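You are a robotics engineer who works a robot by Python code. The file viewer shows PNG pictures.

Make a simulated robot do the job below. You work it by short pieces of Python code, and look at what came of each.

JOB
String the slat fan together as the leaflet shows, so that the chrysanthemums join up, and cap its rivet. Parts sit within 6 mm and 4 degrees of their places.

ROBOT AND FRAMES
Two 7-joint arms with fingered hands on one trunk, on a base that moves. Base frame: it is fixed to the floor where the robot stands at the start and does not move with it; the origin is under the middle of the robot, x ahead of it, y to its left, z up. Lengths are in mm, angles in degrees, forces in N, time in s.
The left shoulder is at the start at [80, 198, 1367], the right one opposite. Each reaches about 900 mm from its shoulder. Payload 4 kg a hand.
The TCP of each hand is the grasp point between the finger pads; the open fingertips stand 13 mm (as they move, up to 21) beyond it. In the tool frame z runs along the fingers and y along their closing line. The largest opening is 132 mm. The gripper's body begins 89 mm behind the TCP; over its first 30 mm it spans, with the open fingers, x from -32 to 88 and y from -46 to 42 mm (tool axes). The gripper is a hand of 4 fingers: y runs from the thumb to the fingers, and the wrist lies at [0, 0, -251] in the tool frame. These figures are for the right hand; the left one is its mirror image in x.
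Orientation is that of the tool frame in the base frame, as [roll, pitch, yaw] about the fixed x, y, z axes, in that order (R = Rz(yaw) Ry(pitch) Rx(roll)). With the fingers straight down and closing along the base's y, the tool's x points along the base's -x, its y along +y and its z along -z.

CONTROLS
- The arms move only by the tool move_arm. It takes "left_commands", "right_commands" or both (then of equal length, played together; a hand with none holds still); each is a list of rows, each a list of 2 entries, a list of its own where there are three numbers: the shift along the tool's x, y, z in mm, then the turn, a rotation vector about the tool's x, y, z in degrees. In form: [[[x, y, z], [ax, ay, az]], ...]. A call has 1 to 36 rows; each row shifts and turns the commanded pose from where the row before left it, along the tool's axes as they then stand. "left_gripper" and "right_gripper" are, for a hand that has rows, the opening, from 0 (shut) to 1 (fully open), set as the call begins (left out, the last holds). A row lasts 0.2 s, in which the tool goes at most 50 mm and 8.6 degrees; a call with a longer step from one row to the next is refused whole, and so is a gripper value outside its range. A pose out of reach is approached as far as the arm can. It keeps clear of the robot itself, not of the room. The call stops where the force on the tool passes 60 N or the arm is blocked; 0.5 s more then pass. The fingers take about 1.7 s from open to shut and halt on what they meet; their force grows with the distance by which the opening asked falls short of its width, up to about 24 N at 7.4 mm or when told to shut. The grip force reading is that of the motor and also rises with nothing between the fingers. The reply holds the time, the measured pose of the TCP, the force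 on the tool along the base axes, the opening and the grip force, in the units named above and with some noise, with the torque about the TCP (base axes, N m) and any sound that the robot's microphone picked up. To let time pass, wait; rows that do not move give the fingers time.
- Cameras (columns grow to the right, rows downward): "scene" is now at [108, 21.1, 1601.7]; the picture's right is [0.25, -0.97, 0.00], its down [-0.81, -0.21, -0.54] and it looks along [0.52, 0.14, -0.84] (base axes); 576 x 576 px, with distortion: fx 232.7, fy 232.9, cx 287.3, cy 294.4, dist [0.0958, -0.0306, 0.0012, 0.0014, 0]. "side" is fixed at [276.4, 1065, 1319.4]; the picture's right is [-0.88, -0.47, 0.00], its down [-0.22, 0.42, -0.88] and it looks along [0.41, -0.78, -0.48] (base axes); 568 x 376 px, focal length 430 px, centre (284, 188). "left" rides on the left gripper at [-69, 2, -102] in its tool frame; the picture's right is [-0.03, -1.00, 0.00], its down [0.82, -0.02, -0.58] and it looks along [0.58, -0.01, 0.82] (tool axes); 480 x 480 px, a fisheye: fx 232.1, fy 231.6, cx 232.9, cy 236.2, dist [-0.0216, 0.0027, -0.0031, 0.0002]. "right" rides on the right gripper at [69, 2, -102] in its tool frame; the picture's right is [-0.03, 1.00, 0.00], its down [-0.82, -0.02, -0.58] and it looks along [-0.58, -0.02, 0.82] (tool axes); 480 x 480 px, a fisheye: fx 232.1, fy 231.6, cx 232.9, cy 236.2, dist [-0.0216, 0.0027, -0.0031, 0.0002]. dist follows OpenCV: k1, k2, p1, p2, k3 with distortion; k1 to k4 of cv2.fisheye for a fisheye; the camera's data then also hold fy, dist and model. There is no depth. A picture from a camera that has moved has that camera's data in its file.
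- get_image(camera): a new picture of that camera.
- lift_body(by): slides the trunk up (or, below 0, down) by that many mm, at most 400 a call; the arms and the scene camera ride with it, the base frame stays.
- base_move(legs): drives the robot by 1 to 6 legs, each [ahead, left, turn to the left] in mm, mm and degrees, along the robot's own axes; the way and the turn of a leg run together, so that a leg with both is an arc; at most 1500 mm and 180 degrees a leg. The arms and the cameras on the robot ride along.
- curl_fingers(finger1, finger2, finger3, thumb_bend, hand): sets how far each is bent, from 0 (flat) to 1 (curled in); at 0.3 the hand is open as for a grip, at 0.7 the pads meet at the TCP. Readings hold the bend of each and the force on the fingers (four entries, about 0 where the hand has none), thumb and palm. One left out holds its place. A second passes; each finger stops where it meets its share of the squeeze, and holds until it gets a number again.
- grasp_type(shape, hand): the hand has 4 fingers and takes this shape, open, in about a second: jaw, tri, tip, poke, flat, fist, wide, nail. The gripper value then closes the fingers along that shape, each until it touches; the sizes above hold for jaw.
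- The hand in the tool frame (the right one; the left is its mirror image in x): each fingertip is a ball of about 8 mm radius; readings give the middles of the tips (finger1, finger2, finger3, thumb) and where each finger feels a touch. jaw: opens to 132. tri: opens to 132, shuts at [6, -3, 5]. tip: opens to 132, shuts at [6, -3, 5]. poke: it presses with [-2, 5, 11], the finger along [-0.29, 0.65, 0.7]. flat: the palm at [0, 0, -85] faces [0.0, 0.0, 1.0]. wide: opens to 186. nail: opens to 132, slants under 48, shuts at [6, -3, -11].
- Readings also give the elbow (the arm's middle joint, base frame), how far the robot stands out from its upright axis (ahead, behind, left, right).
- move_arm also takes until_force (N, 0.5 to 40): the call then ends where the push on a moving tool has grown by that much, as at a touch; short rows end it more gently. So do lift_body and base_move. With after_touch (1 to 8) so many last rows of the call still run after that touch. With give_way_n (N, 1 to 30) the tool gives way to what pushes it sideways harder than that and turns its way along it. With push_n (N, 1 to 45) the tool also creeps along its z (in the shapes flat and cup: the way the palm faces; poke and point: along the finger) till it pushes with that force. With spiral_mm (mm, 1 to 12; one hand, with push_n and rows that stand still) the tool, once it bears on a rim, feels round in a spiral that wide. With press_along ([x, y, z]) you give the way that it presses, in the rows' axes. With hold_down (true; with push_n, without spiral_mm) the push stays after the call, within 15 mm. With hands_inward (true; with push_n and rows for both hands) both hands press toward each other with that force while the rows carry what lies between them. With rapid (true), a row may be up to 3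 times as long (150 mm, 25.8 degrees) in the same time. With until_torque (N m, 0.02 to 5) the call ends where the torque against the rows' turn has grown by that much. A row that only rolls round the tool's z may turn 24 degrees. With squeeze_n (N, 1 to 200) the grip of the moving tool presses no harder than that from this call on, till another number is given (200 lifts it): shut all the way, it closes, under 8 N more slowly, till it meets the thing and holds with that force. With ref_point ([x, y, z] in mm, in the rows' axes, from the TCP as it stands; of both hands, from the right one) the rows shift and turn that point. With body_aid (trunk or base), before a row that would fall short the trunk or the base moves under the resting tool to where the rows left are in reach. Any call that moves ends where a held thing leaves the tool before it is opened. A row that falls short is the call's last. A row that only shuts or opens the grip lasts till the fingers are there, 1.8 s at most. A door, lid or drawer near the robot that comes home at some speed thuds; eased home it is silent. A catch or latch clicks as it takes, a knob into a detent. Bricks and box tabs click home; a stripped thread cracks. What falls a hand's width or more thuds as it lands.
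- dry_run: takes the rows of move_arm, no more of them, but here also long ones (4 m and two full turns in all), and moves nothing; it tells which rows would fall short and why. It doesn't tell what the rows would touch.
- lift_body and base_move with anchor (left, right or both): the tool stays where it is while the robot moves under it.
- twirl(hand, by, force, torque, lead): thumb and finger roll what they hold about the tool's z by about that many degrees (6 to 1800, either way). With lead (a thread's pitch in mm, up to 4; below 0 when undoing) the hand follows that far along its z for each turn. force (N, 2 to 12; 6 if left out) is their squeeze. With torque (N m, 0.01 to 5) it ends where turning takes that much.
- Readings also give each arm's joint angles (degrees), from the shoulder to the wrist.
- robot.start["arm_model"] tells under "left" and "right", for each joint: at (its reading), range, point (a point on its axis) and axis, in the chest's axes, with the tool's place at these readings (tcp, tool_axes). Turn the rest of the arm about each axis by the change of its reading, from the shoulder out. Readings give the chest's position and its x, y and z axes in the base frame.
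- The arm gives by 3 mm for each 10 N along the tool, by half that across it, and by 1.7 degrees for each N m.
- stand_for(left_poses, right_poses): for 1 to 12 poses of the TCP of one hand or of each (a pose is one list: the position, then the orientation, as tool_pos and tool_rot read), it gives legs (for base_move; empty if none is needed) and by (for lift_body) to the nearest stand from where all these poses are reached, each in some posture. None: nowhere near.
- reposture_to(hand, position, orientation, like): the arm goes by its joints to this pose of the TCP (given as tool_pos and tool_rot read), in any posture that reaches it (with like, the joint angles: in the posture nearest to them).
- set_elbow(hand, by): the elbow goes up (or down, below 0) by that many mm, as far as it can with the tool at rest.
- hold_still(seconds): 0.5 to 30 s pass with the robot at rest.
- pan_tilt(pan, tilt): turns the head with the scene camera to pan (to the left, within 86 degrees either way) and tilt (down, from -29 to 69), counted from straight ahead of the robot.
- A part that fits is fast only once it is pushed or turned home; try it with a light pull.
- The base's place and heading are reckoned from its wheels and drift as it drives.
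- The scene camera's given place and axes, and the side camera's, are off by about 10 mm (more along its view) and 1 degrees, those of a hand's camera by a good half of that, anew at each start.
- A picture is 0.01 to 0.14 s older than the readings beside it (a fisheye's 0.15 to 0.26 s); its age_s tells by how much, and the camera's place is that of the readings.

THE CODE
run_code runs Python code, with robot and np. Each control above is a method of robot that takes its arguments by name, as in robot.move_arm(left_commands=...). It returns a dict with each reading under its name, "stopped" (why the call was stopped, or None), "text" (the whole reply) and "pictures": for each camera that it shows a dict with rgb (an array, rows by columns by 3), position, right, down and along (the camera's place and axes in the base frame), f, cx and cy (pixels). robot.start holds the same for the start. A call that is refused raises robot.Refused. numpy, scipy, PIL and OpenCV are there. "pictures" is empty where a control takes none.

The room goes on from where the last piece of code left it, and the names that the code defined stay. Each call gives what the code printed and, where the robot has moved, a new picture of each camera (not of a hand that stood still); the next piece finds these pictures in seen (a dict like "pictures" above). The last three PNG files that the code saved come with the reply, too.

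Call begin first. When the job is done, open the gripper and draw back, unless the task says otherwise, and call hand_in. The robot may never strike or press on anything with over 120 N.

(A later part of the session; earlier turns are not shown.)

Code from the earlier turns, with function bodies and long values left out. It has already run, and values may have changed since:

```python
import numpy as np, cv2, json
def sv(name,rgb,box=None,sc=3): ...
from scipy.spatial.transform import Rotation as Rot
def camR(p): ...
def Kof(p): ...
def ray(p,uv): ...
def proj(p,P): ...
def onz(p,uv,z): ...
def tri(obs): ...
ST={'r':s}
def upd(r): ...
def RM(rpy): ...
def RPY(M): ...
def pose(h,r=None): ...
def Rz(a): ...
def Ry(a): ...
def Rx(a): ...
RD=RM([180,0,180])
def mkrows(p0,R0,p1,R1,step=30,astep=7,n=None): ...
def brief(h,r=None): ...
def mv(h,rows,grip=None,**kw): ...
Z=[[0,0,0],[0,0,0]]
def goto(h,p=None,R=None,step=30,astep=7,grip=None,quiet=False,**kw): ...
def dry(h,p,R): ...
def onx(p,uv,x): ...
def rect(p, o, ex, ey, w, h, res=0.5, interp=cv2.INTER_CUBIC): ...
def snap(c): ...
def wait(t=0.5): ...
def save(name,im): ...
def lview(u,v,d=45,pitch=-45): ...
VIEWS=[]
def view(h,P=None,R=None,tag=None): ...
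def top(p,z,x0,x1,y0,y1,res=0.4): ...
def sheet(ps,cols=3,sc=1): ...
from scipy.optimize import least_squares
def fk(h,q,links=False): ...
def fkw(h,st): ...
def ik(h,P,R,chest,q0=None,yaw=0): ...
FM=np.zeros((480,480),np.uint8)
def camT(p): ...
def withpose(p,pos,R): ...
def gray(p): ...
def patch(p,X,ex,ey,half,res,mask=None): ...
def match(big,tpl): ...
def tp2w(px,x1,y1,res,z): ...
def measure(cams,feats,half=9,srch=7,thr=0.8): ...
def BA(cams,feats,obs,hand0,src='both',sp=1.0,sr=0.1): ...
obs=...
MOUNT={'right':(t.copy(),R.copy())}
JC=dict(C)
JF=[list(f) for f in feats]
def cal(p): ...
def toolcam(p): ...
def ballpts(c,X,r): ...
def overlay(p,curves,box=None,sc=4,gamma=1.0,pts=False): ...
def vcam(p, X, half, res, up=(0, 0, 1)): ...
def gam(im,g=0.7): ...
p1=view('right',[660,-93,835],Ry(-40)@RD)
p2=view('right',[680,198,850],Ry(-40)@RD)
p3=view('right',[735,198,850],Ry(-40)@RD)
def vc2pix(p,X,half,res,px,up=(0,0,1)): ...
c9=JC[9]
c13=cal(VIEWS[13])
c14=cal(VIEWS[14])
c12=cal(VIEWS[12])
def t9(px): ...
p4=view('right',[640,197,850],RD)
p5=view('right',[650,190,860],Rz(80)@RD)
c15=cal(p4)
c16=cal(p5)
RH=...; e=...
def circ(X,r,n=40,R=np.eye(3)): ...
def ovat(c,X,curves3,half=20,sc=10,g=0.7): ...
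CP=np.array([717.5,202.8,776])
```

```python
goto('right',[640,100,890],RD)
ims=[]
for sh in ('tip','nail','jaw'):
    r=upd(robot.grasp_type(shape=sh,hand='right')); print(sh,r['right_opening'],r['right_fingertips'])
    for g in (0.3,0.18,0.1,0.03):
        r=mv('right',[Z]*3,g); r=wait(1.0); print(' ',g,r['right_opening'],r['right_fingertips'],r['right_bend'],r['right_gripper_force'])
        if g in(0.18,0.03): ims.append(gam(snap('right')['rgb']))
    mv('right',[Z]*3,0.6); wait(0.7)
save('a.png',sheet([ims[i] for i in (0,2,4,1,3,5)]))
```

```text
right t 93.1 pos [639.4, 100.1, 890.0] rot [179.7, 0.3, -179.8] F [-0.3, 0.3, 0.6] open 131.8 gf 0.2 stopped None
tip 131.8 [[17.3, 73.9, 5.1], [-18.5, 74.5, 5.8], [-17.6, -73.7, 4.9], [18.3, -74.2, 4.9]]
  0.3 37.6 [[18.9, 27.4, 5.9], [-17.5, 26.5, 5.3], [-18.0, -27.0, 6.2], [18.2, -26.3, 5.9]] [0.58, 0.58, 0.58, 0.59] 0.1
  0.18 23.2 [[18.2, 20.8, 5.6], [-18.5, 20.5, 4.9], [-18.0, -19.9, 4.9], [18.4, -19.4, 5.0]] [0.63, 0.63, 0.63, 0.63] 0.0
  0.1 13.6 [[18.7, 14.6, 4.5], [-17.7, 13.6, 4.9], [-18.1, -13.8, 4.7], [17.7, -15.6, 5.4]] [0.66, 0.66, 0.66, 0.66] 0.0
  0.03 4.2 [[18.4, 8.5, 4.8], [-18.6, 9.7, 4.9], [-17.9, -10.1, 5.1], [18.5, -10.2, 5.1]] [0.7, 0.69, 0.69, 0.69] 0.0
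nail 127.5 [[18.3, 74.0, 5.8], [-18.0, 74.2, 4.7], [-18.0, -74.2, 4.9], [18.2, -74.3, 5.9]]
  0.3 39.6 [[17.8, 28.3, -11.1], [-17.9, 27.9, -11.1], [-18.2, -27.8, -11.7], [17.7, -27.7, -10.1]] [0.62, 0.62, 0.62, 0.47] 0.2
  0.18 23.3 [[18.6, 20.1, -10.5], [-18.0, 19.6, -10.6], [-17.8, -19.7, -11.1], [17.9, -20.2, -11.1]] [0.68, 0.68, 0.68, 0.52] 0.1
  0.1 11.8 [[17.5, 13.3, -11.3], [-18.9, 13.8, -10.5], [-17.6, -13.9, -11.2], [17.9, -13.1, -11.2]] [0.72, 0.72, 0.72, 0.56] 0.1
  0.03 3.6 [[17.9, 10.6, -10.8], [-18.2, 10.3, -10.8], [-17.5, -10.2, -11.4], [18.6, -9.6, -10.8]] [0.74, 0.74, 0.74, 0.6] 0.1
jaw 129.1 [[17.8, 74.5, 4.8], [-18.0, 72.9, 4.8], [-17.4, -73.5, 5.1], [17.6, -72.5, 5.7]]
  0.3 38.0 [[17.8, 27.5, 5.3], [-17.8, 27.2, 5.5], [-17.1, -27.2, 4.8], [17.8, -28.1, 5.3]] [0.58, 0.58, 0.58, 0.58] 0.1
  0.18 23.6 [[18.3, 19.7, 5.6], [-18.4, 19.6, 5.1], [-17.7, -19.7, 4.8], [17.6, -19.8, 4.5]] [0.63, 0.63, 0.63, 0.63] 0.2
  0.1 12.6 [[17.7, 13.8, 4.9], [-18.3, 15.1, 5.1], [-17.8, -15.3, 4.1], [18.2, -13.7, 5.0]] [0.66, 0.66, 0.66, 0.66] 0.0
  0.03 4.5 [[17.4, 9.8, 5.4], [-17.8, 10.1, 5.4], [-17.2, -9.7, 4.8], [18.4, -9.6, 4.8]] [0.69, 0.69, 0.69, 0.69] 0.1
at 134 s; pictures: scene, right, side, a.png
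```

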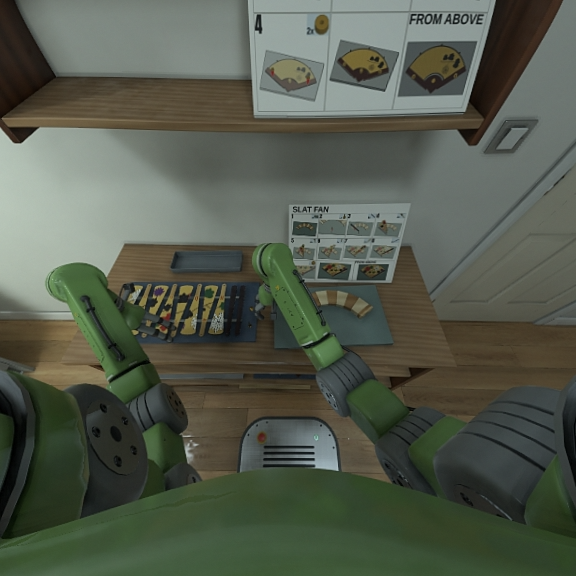

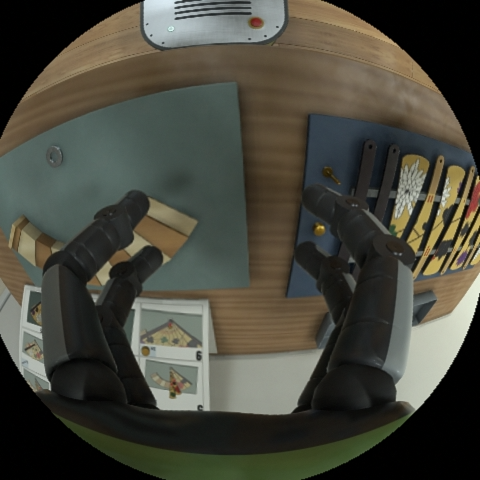

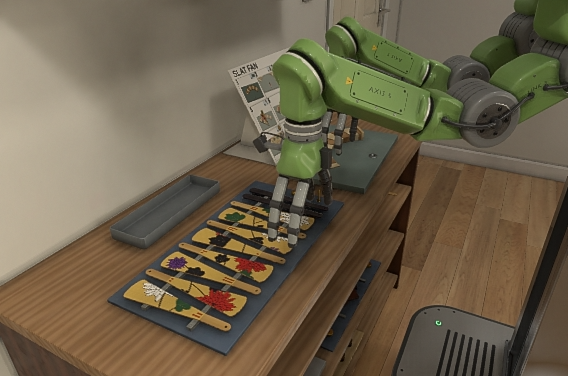

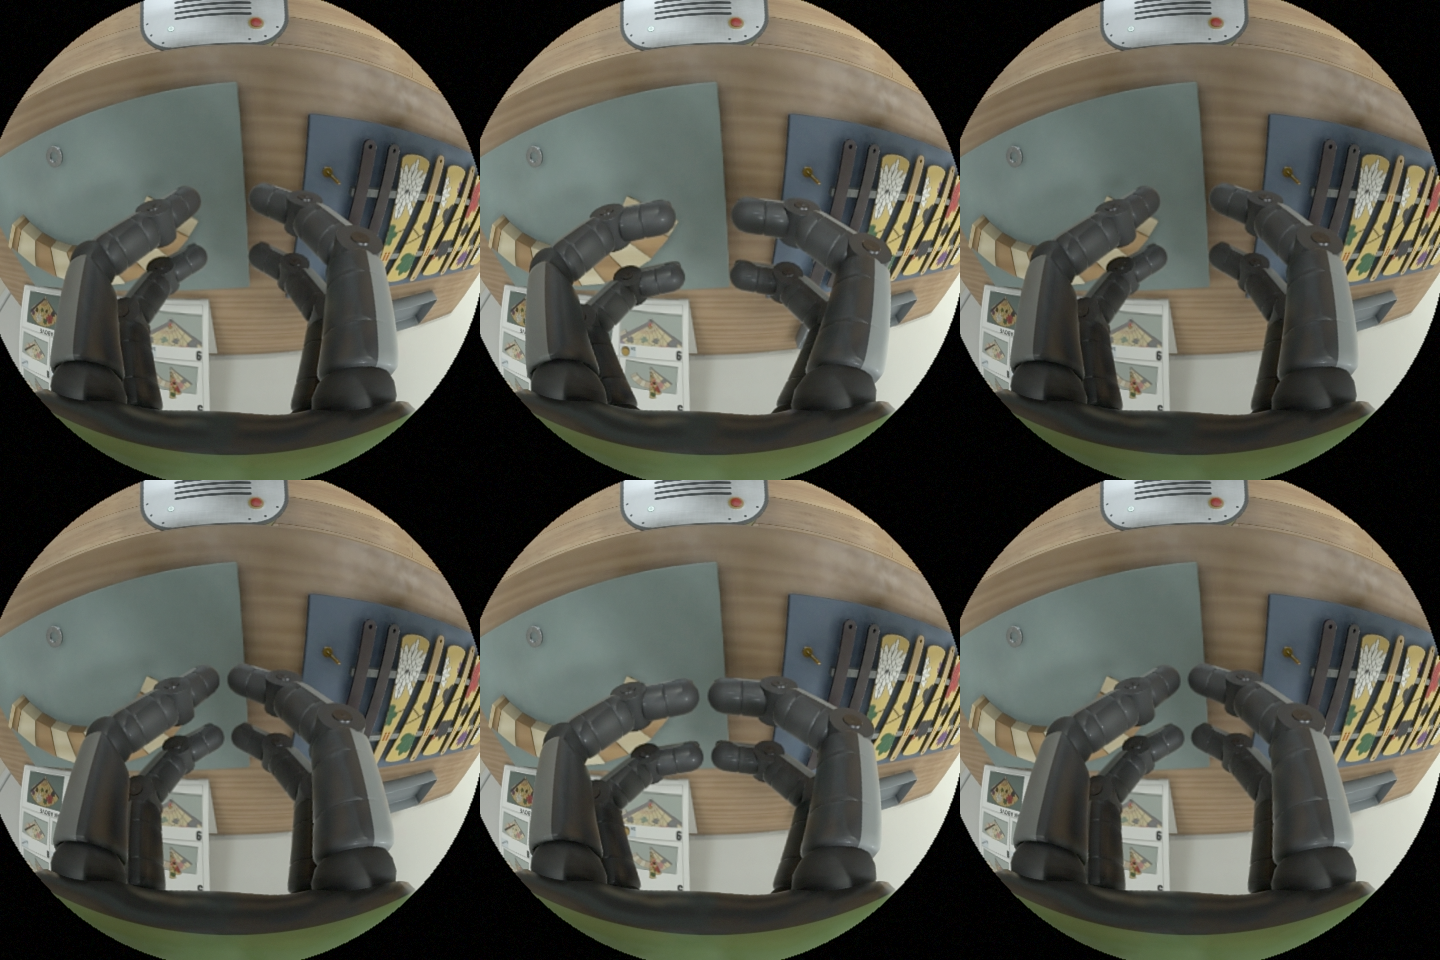

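```python
def prj_fit_circle(c,X0,r,color=None,srch=2.0,nth=72,sign=1,mask=None,R=np.eye(3),freer=True,angs=None):
    # edge fit of a horizontal circle; sign=+1: score higher inside
    img=color(c['rgb'].astype(np.float32)); X=np.array(X0,float)
    for it in range(3):
        th=np.linspace(0,2*np.pi,nth,endpoint=False) if angs is None else np.radians(angs)
        d=np.arange(-srch,srch+1e-6,0.05); n=np.c_[np.cos(th),np.sin(th),0*th]@R.T
        P=X+n[:,None,:]*(r+d)[None,:,None]
        uv=proj(c,P.reshape(-1,3)).reshape(len(th),-1,2).astype(np.float32)
        pr=cv2.remap(img,uv[...,0],uv[...,1],cv2.INTER_CUBIC)
        g=-sign*np.gradient(cv2.GaussianBlur(pr,(0,0),sigmaX=4,sigmaY=0.01),axis=1)
        j=g.argmax(1); w=g.max(1); ok=(j>0)&(j<len(d)-1)&(w>0.35*np.percentile(w,75))
        A=np.c_[np.cos(th),np.sin(th),np.ones(len(th))*freer][ok]; b=d[j][ok]
        o=least_squares(lambda x:np.r_[A@x-b,0.01*x[2]],np.zeros(3),loss='cauchy',f_scale=0.2)
        X=X+R@np.array([o.x[0],o.x[1],0]); r=r+o.x[2]*freer; srch=max(1.0,srch*0.6)
    return X,r,int(ok.sum()),float(np.median(np.abs(o.fun)))
gold=lambda im:(im[...,0]+im[...,1])/2-im[...,2]
def look(h,t=0.6,keep=False):
    r=wait(t); p=snap(h); p['tp'],p['tR']=pose(h); p['hand']=h; p['st']={k:v for k,v in r.items() if k!='pictures'}
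    if keep: VIEWS.append(p)
    return cal(p) if h in MOUNT else p
upd(robot.grasp_type(shape='tip',hand='right'))
goto('right',[664.5,203.3,870],RD,grip=0.2); goto('right',[664.5,203.3,830],RD,step=15)
def rel(c,X): return c['tR'].T@(X-c['tp'])
for d in ([0,0,0],[0,0,0],[1,0,0],[1,0,0],[-1,0,0],[-1,0,0],[0,1,0],[0,1,0],[0,-0.5,0],[0,-0.5,0],[0,-1,0]):
    mv('right',[[d,[0,0,0]]]); c=look('right',0.8)
    X,r_,n,e=prj_fit_circle(c,RH,6,gold,3)
    print(d,'tp',c['tp'],RPY(c['tR']),'X',X,'rel',rel(c,X),round(r_,2),n,round(e,2))
save('a.png',ovat(c,X,[circ(X,r_)],50,8))
```

```text
right t 137.1 pos [665.6, 203.6, 868.5] rot [179.8, -0.3, -179.8] F [0.6, 0.6, -0.5] open 28.8 gf 10.1 stopped None
right t 138.1 pos [662.5, 202.3, 829.4] rot [-179.4, -0.1, 179.6] F [0.2, 0.2, 0.4] open 26.6 gf 0.1 stopped None
[0, 0, 0] tp [662.6 202.2 829.8] [-179.5    0.   179.6] X [645.14 202.89 770.08] rel [17.47  1.09 59.72] 6.09 65 0.2
[0, 0, 0] tp [662.7 202.2 829.8] [-179.5    0.   179.6] X [645.09 202.91 770.08] rel [17.62  1.1  59.72] 6.01 64 0.16
[1, 0, 0] tp [662.6 202.2 829.8] [-179.5    0.   179.6] X [645.06 202.89 770.08] rel [17.55  1.09 59.72] 6.06 64 0.18
[1, 0, 0] tp [662.5 201.6 830.3] [-179.5    0.   179.6] X [645.98 202.26 770.08] rel [16.53  1.07 60.22] 6.02 64 0.14
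[-1, 0, 0] tp [664.1 201.4 830.7] [-179.5    0.   179.6] X [646.81 202.21 770.08] rel [17.3   1.21 60.62] 6.05 65 0.23
[-1, 0, 0] tp [665.1 201.9 830.3] [-179.5    0.   179.6] X [646.97 202.73 770.08] rel [18.14  1.23 60.22] 6.1 65 0.15
[0, 1, 0] tp [664.  202.3 830.4] [-179.5    0.   179.6] X [645.9  202.19 770.08] rel [18.1   0.29 60.32] 6.05 64 0.17
[0, 1, 0] tp [664.5 202.8 830.9] [-179.5    0.   179.6] X [646.31 201.64 770.08] rel [18.19 -0.75 60.83] 6.12 64 0.18
[0, -0.5, 0] tp [664.5 202.8 830.8] [-179.5    0.   179.6] X [646.33 201.74 770.08] rel [18.16 -0.65 60.73] 6.1 65 0.17
[0, -0.5, 0] tp [664.3 203.8 831.7] [-179.5    0.   179.6] X [646.41 203.67 770.08] rel [17.89  0.28 61.62] 6.03 64 0.17
[0, -1, 0] tp [664.6 201.5 832.4] [-179.5    0.   179.6] X [646.74 202.54 770.08] rel [17.87  1.46 62.31] 6.14 64 0.15
at 152 s; pictures: scene, right, side, a.png
```

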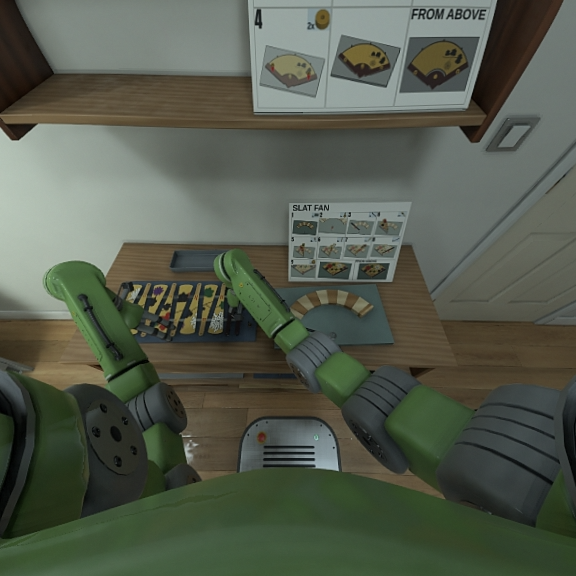

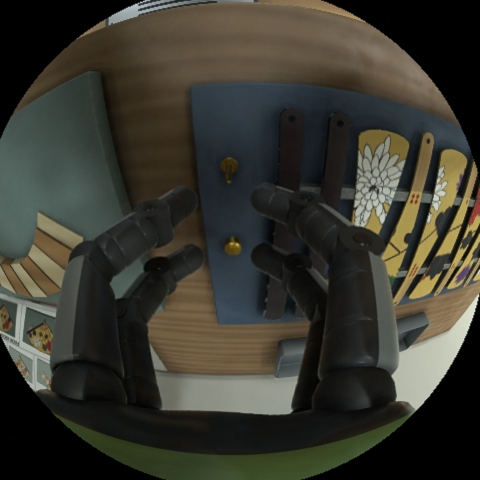

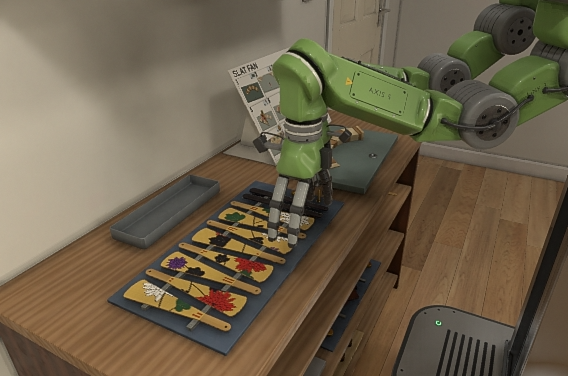

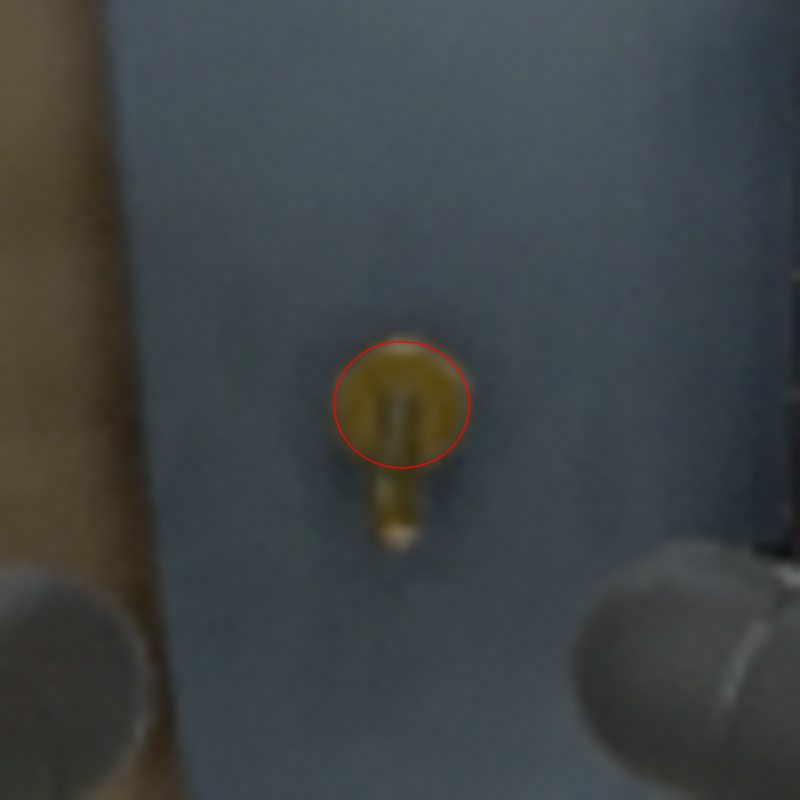

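```python
def wmove(h,d,n=1,rot=None,grip=None,**kw):
    # relative move given in base axes
    R=pose(h)[1]; d=R.T@np.array(d,float)/n; a=np.zeros(3) if rot is None else R.T@np.array(rot,float)/n
    rows=[]; 
    for i in range(n):
        rows.append([d.tolist(),a.tolist()]); d=Rot.from_rotvec(-a,degrees=True).apply(d)
    return mv(h,rows,grip,**kw)
def roterr(h,R): return Rot.from_matrix(R@pose(h)[1].T).as_rotvec(degrees=True)
wmove('right',[0,1.2,-18],3,rot=roterr('right',RD)); c=look('right',0.8)
X,r_,n,e=prj_fit_circle(c,RH,6,gold,3); print(c['tp'],RPY(c['tR']),X,rel(c,X))
d=X-(c['tp']+c['tR']@[18,0,5]); d[2]=795.5-c['tp'][2]; print(d)
wmove('right',d,4); c=look('right',0.8)
X,r_,n,e=prj_fit_circle(c,RH,6,gold,3); print(c['tp'],RPY(c['tR']),X,rel(c,X))
def T2W(c,P): return np.array(P,float)@c['tR'].T+c['tp']
w=c['st']['right_opening']/2+8
save('a.png',overlay(c,[proj(c,circ(X,r_)),proj(c,T2W(c,[[18,0,-8],[18,0,25]])),ballpts(c,T2W(c,[18,w,5]),8),ballpts(c,T2W(c,[18,-w,5]),8),proj(c,T2W(c,[18,0,5]))],(160,140,300,240),9,0.6))
```

```text
[664.4 203.6 813.4] [ 179.6    0.  -179.9] [647.02 203.16 770.08] [17.38 -0.71 43.32]
[  0.62  -0.45 -17.9 ]
[664.8 202.9 794.8] [ 179.6    0.  -179.9] [646.27 203.66 770.08] [18.53  0.61 24.73]
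at 156 s; pictures: scene, right, side, a.png
```

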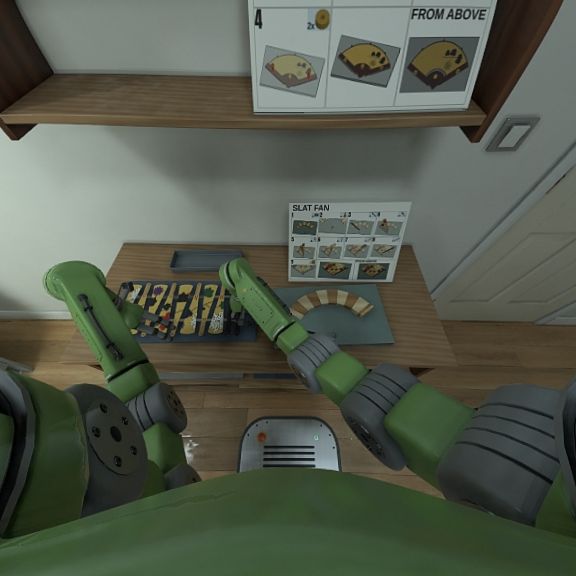

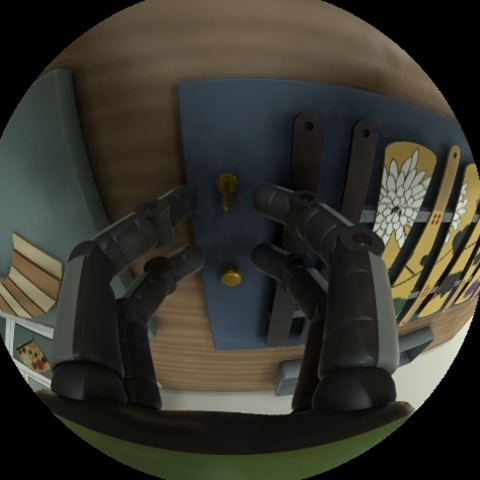

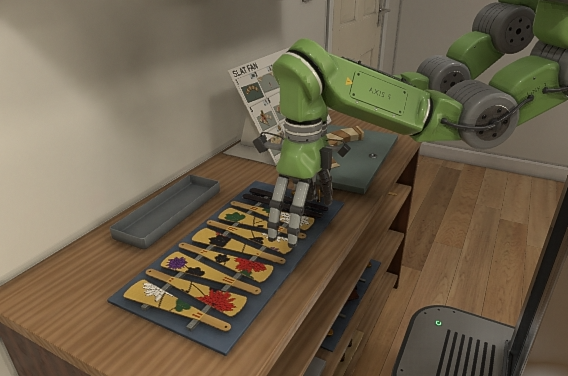

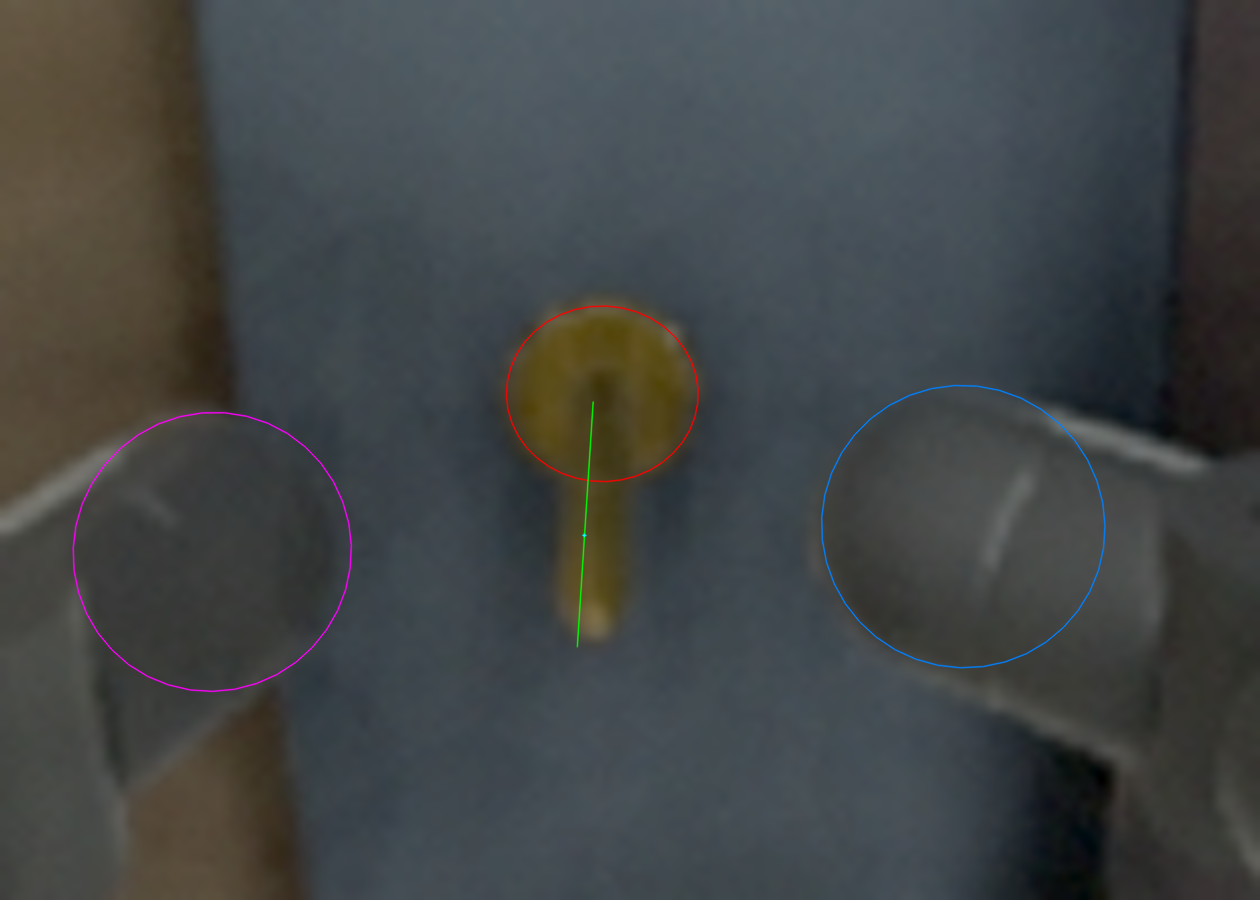

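```python
mv('right',[[[0.5,1.2,0],[0,0,0]],Z,Z,Z],10/132); c=look('right',0.8)
X,r_,n,e=prj_fit_circle(c,RH,6,gold,3); print(c['tp'],RPY(c['tR']),X,rel(c,X),c['st']['right_opening'])
w=c['st']['right_opening']/2+8
save('a.png',overlay(c,[proj(c,circ(X,r_)),proj(c,T2W(c,[[18,0,-8],[18,0,25]])),ballpts(c,T2W(c,[18,w,5]),8),ballpts(c,T2W(c,[18,-w,5]),8),proj(c,T2W(c,[18,0,5]))],(180,160,280,230),12,0.6))
```

```text
[664.1 202.9 795.2] [ 179.6    0.  -179.9] [645.52 202.26 770.08] [18.58 -0.78 25.12] 9.9
at 158 s; pictures: scene, right, side, a.png
```

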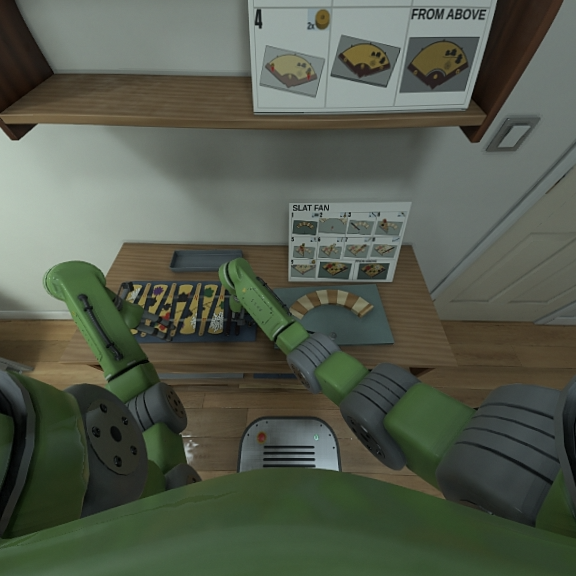

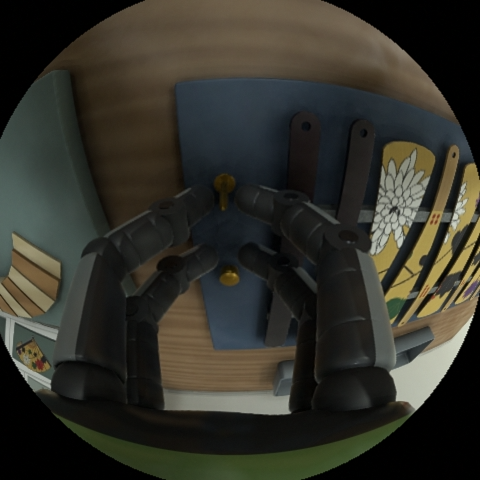

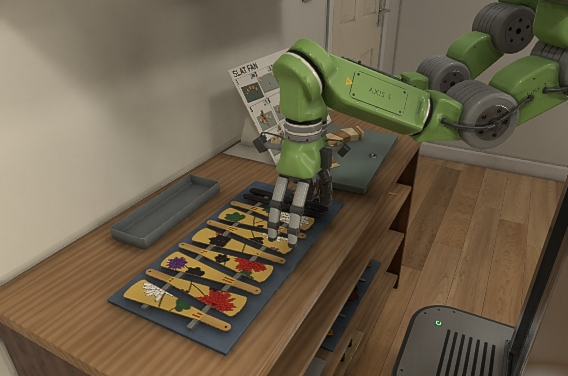

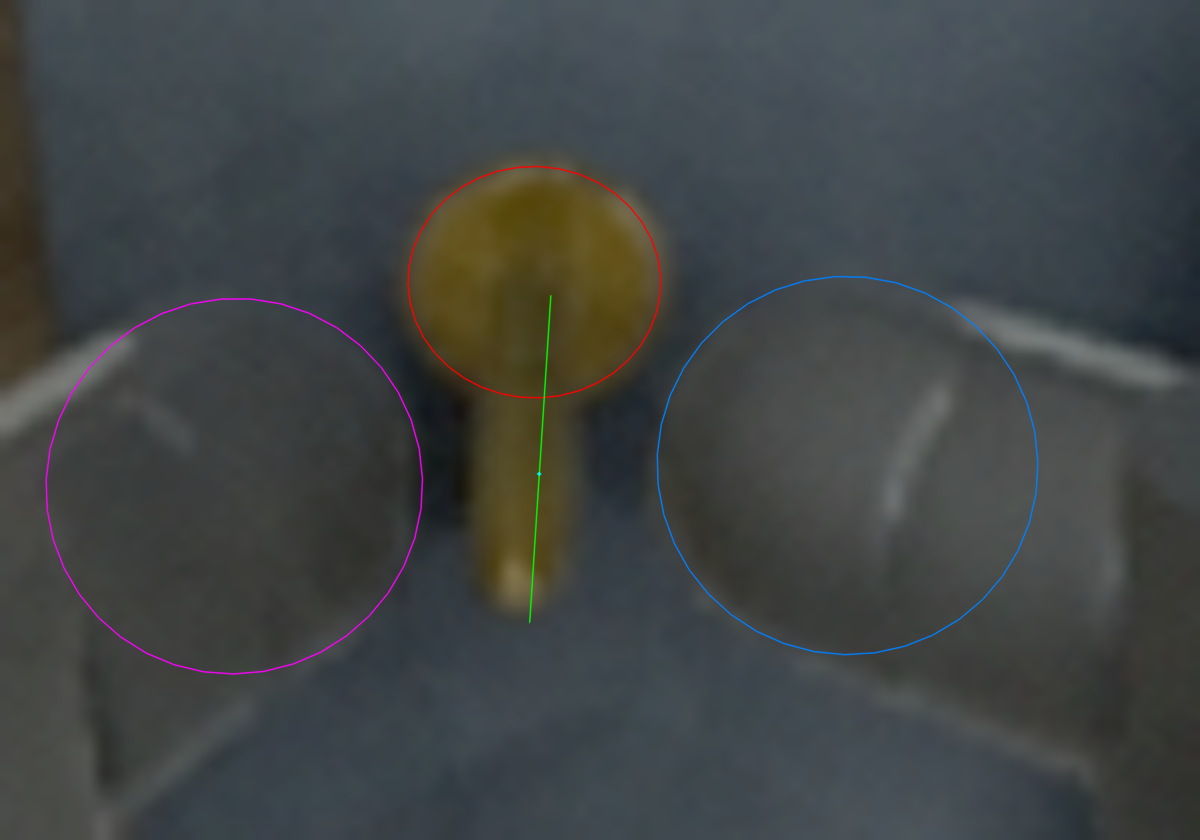

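```python
mv('right',[[[0.5,0,0],[0,0,0]],Z]); 
r=mv('right',[Z]*6,0,squeeze_n=6); print(r['text'].split('right_tool_pos')[1].split('trunk')[0])
c=look('right',0.8); print(c['st']['right_opening'],c['st']['right_finger forces'],c['st']['right_wrist_force'])
X,r_,n,e=prj_fit_circle(c,RH,6,gold,3); print(c['tp'],RPY(c['tR']),X,rel(c,X),c['st']['right_opening'])
save('a.png',overlay(c,[proj(c,circ(X,r_)),proj(c,T2W(c,[[18,0,-8],[18,0,25]]))],(180,160,280,280),8,0.6))
```

```text
: [663.6, 204.5, 795.6]
right_tool_rot: [179.6, 0.0, -179.9]
right_wrist_force: [0.3, 0.2, -0.3]
right_mean force: [-0.15, 0.17, 0.26]
right_torque: [0.03, -0.01, 0.01]
right_opening: 0.0
right_gripper_force: 3.1
right_shape: tip
right_bend: [0.7, 0.71, 0.71, 0.7]
right_finger forces: [3.2, 0.0, 0.0, 0.0, 3.2, 0.1]
right_fingertips: [[17.9, 8.5, 5.5], [-18.0, 5.7, 5.2], [-18.2, -6.6, 5.1], [17.6, -6.9, 4.7]]
right_touch: [[16.1, 3.5, 5.3], -, -, [17.6, -1.9, 4.7]]
right_joint angles: [-39.9, 30.9, 7.7, 57.2, 140.9, 117.4, 90.5]
right_elbow: [426.8, 2.2, 1051.6]
right joints allow a turn about the tool's z of: [80.0, -270.0]

0.0 [3.1, 0.0, 0.0, 0.0, 2.9, 0.1] [0.5, 0.0, -0.2]
[663.6 204.5 795.6] [ 179.6    0.  -179.9] [645.41 204.72 770.08] [18.19  0.07 25.52] 0.0
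at 160 s; pictures: scene, right, side, a.png
```

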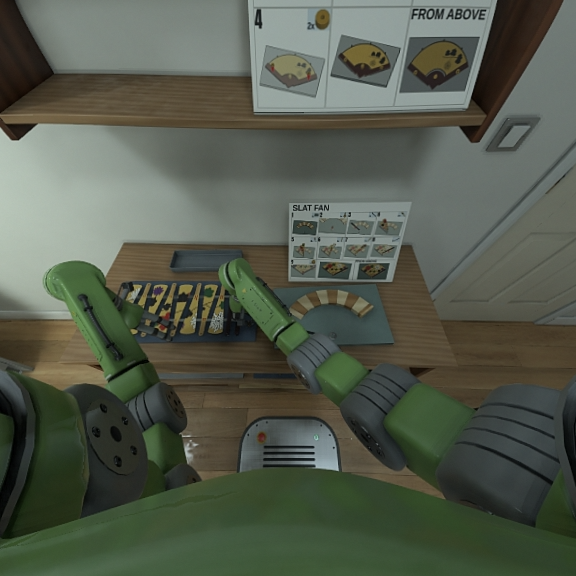

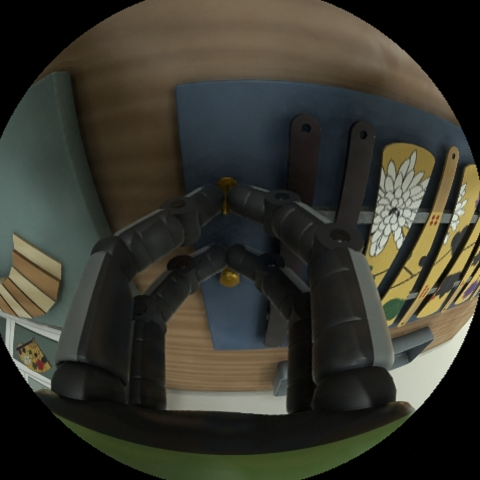

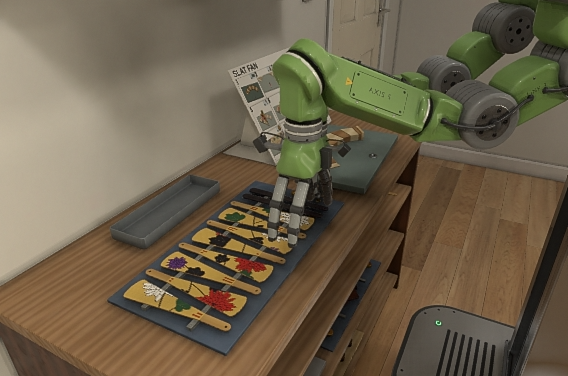

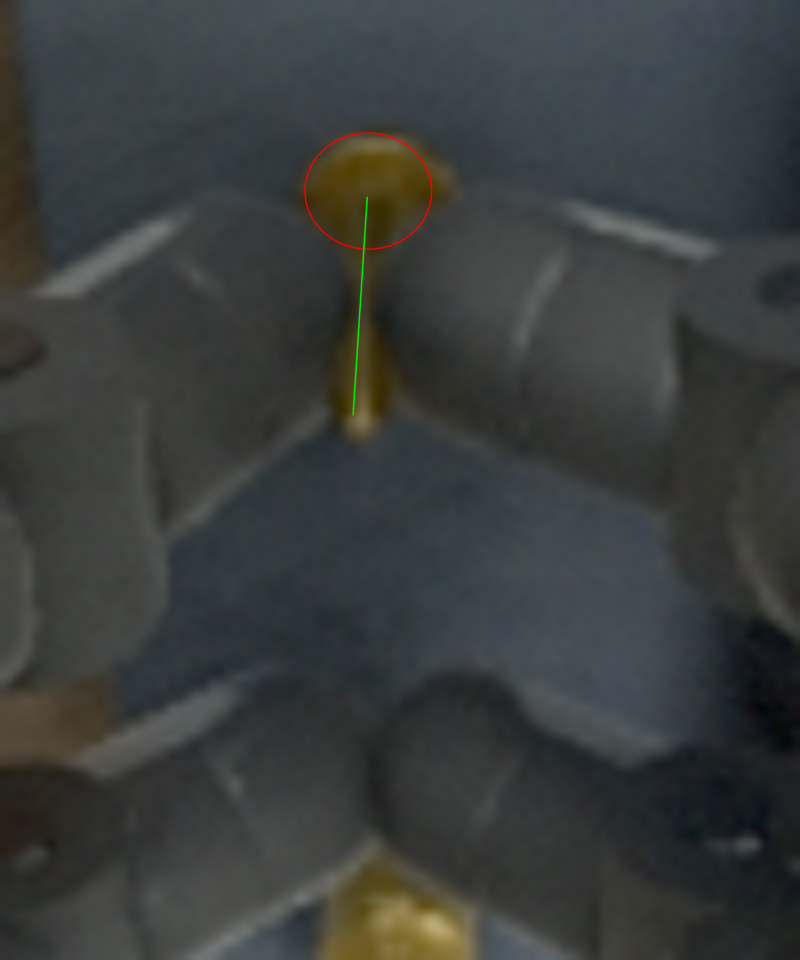

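```python
def hs(h,r=None):
    r=r or ST['r']; print(h,'pos',r[h+'_tool_pos'],'rot',r[h+'_tool_rot'],'F',r.get(h+'_mean force',r[h+'_wrist_force']),'open',r[h+'_opening'],'ff',r[h+'_finger forces'],'stop',r['stopped'])
    for l in r['text'].split('\n'):
        if l.startswith(h+'_touch') or 'sound' in l or 'heard' in l or 'reach' in l or ':' not in l: print('   ',l)
r=mv('right',[[[0,0,-2],[0,0,0]],[[0,0,-4],[0,0,0]]]+[[[0,0,-8],[0,0,0]]]*6); hs('right')
c=look('right',0.8); hs('right')
save('a.png',overlay(c,[proj(c,T2W(c,circ([18,0,25],6))),proj(c,T2W(c,[[18,0,-8],[18,0,25]]))],(180,160,280,280),8,0.6))
```

```text
right pos [663.6, 203.6, 848.6] rot [179.6, 0.0, -179.8] F [0.1, -0.5, -0.3] open 0.0 ff [3.0, 0.0, 0.0, 0.0, 3.0, 0.1] stop None
    right_touch: [[16.7, 2.4, 4.8], -, -, [17.1, -1.5, 5.3]]
right pos [663.8, 203.5, 848.6] rot [179.6, 0.0, -179.9] F [0.04, 0.25, -0.04] open 0.0 ff [3.0, 0.0, 0.1, 0.1, 2.9, 0.0] stop None
    right_touch: [[16.8, 2.9, 4.9], -, -, [16.4, -1.2, 4.8]]
at 163 s; pictures: scene, right, side, a.png
```

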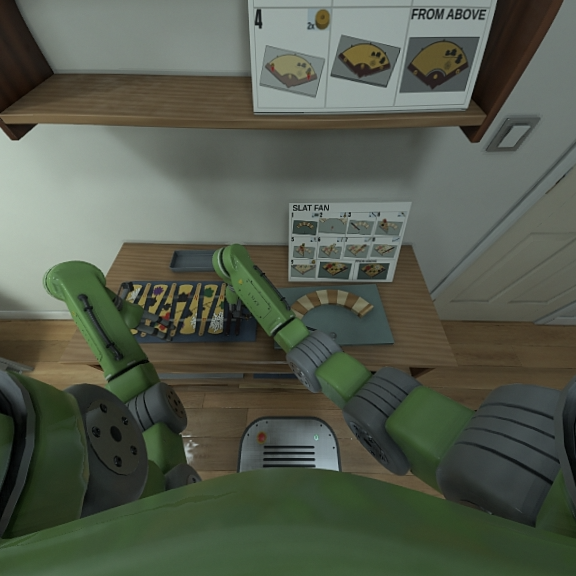

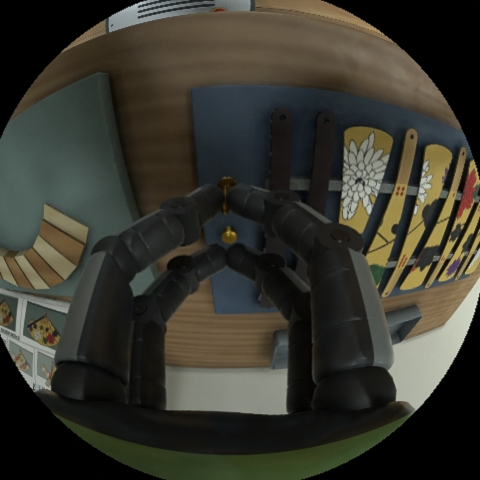

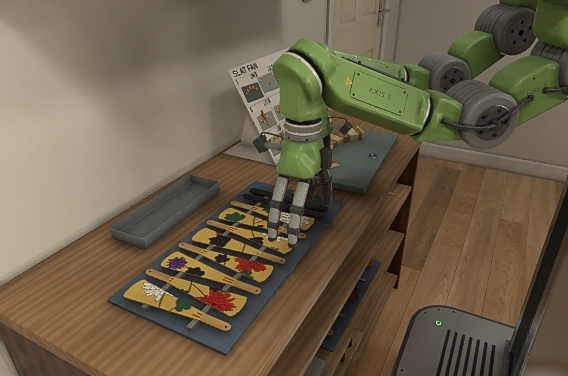

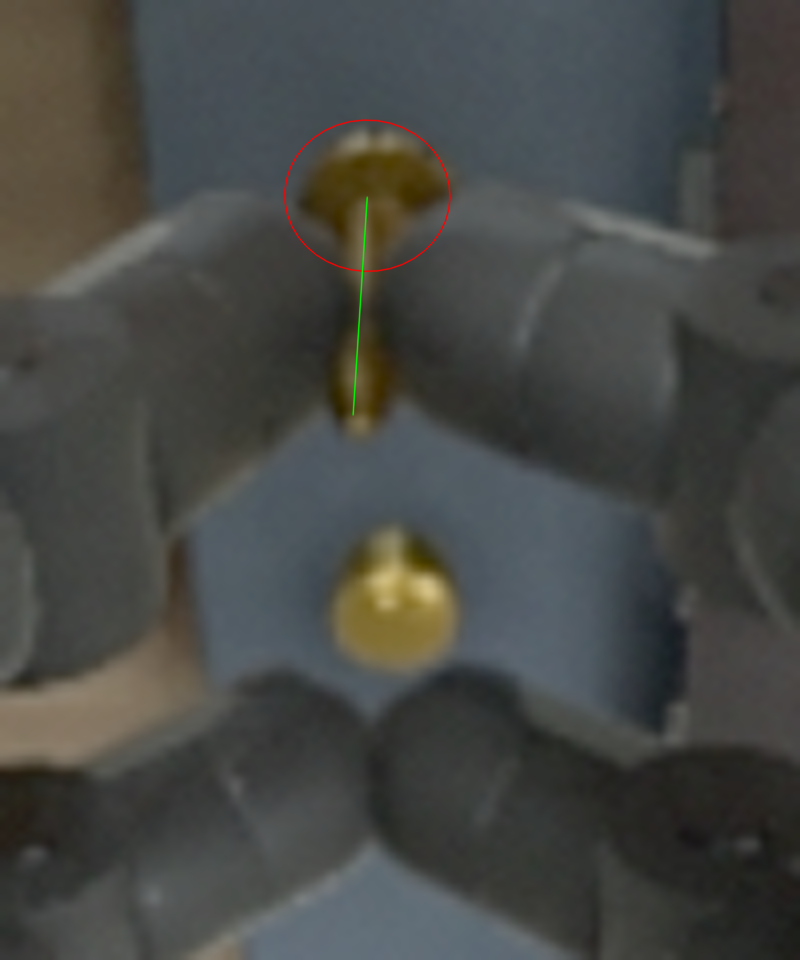

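```python
goto('right',[618,-92.8,850],RD,step=25); wait(0.5)
goto('right',[618,-92.8,824],RD,step=8); c=look('right',0.8,True); hs('right')
def localize(c,mask=None,half=8,srch=4,thr=0.85,verbose=True,F=None):
    # PnP from jig/leaflet features; rotation prior from the readings
    F=F or JF; mask=FM if mask is None else mask; c0=c
    for it in range(2):
        XS=[];US=[]
        for (X,ex,ey,ref) in F:
            tpl=patch(JC[ref],X,ex,ey,half,0.5,FM)
            if tpl is None or patch(c,X,ex,ey,half,0.5,mask) is None: continue
            big=patch(c,X,ex,ey,half+srch,0.5)
            if big is None: continue
            d,sc=match(big,tpl)
            if d is not None and sc>thr: XS.append(X);US.append(proj(c,X+0.5*(d[0]*ex+d[1]*ey))[0])
        if len(XS)<3: print('loc fail',len(XS)); return c0
        XS=np.array(XS);US=np.array(US); t,R=MOUNT[c['hand']]
        def mk(x):
            tR=Rot.from_rotvec(x[3:],degrees=True).as_matrix()@c0['tR']; tp=c0['tp']+x[:3]
            q=withpose(c0,tp+tR@t,tR@R); q['tp']=tp; q['tR']=tR; return q
        o=least_squares(lambda x:np.r_[(proj(mk(x),XS)-US).ravel()/0.2,x[:3]/1.5,x[3:]/0.08],np.zeros(6),loss='soft_l1',f_scale=1.5)
        c=mk(o.x)
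    if verbose: print('loc n',len(XS),'d',o.x,'med',np.median(np.abs(o.fun[:-6]))*0.2)
    return c
cl=localize(c)
SK=np.array([600.9,-92.85,784.0])
save('a.png',sheet([ovat(k,SK,[circ(SK,13),circ(SK,6.3)],36,6) for k in [JC[0],JC[3],JC[5],JC[7],localize(c12),cl]],3))
```

```text
right t 166.1 pos [618.2, -94.5, 850.0] rot [179.7, 0.1, -179.9] F [0.7, 0.3, 0.8] open 0.0 gf 3.4 stopped None
right t 167.8 pos [618.7, -91.4, 825.7] rot [179.9, 0.0, -179.9] F [-0.3, 0.1, 0.3] open 0.0 gf 3.0 stopped None
right pos [618.8, -91.4, 825.9] rot [179.9, 0.1, -179.9] F [-0.15, -0.17, 0.04] open 0.0 ff [2.3, 0.1, 0.1, 0.0, 2.4, 0.0] stop None
    right_touch: [[17.8, 3.1, 5.1], -, -, [16.7, -0.7, 4.2]]
loc n 14 d [-0.02  0.14 -1.26 -0.05 -0.01  0.08] med 0.0914192588412277
loc n 41 d [ 2.63 -0.66  0.84 -0.06 -0.11  0.01] med 0.08384897710719486
at 169 s; pictures: scene, right, side, a.png
```

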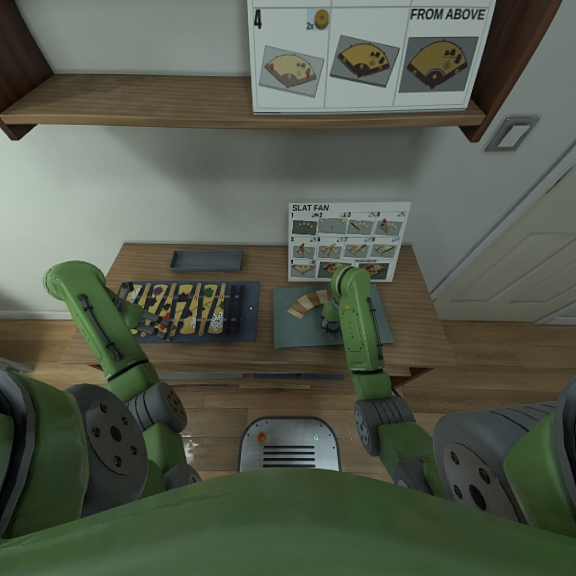

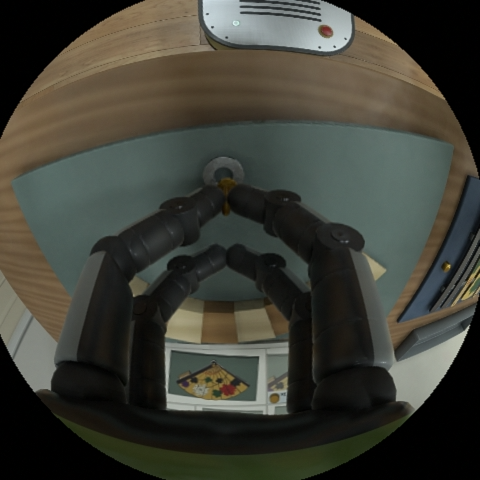

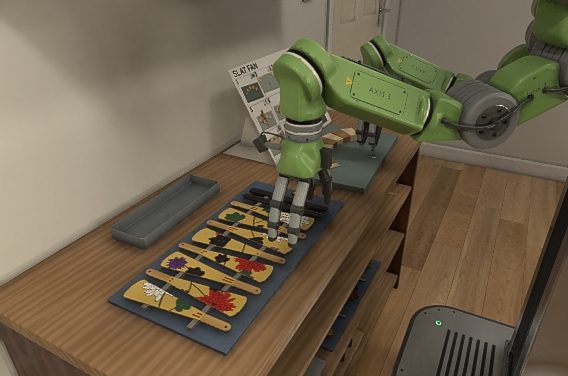

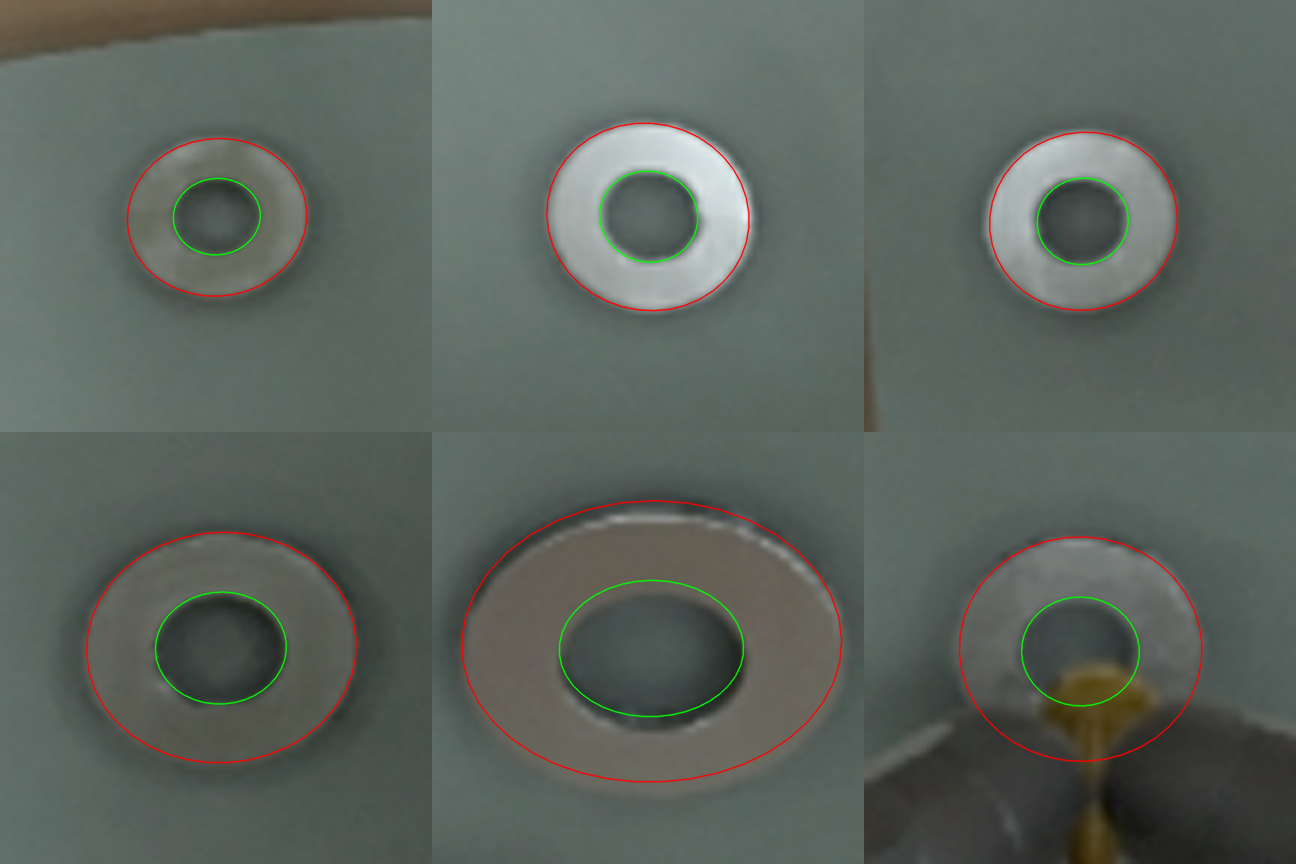

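```python
lum=lambda im:im.mean(2)
c12l=localize(c12); ob=[]
for k in [JC[0],JC[3],JC[5],JC[7],JC[8],JC[6],c12l]:
    X,r_,n,e=prj_fit_circle(k,[601,-92.85,786],6.3,lum,1.2,sign=-1); print(X,round(r_,2),n,round(e,2)); ob.append((k,proj(k,X)[0]))
SK,e=tri(ob); print(SK,e)
def headfit(c,z=25.2):
    k=toolcam(c); return prj_fit_circle(k,[17,0.2,z],6.0,gold,1.5,freer=False,angs=np.arange(-70,71,5))
print('head in tool',headfit(c))
print('socket in tool',rel(cl,SK))
X,r_,n,e=prj_fit_circle(cl,SK,6.3,lum,1.2,sign=-1,angs=np.arange(90,271,5),freer=False);print(X,r_,n,e)
H=headfit(c)[0]
save('a.png',ovat(cl,SK+[3,0,0],[circ(SK,13),circ(SK,6.3),T2W(cl,circ(H,6))],36,12))
```

```text
loc n 41 d [ 2.63 -0.66  0.84 -0.06 -0.11  0.01] med 0.08384897710719486
[601.2  -92.81 786.  ] 6.19 72 0.1
[600.82 -92.91 786.  ] 6.29 72 0.09
[600.77 -92.71 786.  ] 6.25 72 0.09
[600.95 -92.82 786.  ] 6.2 72 0.06
[601.02 -92.6  786.  ] 6.24 72 0.11
[601.07 -92.71 786.  ] 6.2 72 0.23
[600.75 -92.68 786.  ] 6.26 66 0.05
[600.96 -92.78 785.73] [0.2, 0.2, 0.2, 0.1, 0.1, 0.1, 0.1]
head in tool (array([15.99,  0.81, 25.2 ]), np.float64(6.0), 29, 0.10722028443624457)
socket in tool [17.91 -1.5  38.87]
[600.79 -93.14 785.73] 6.3 37 0.05742756507559739
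at 169 s; pictures: a.png
```

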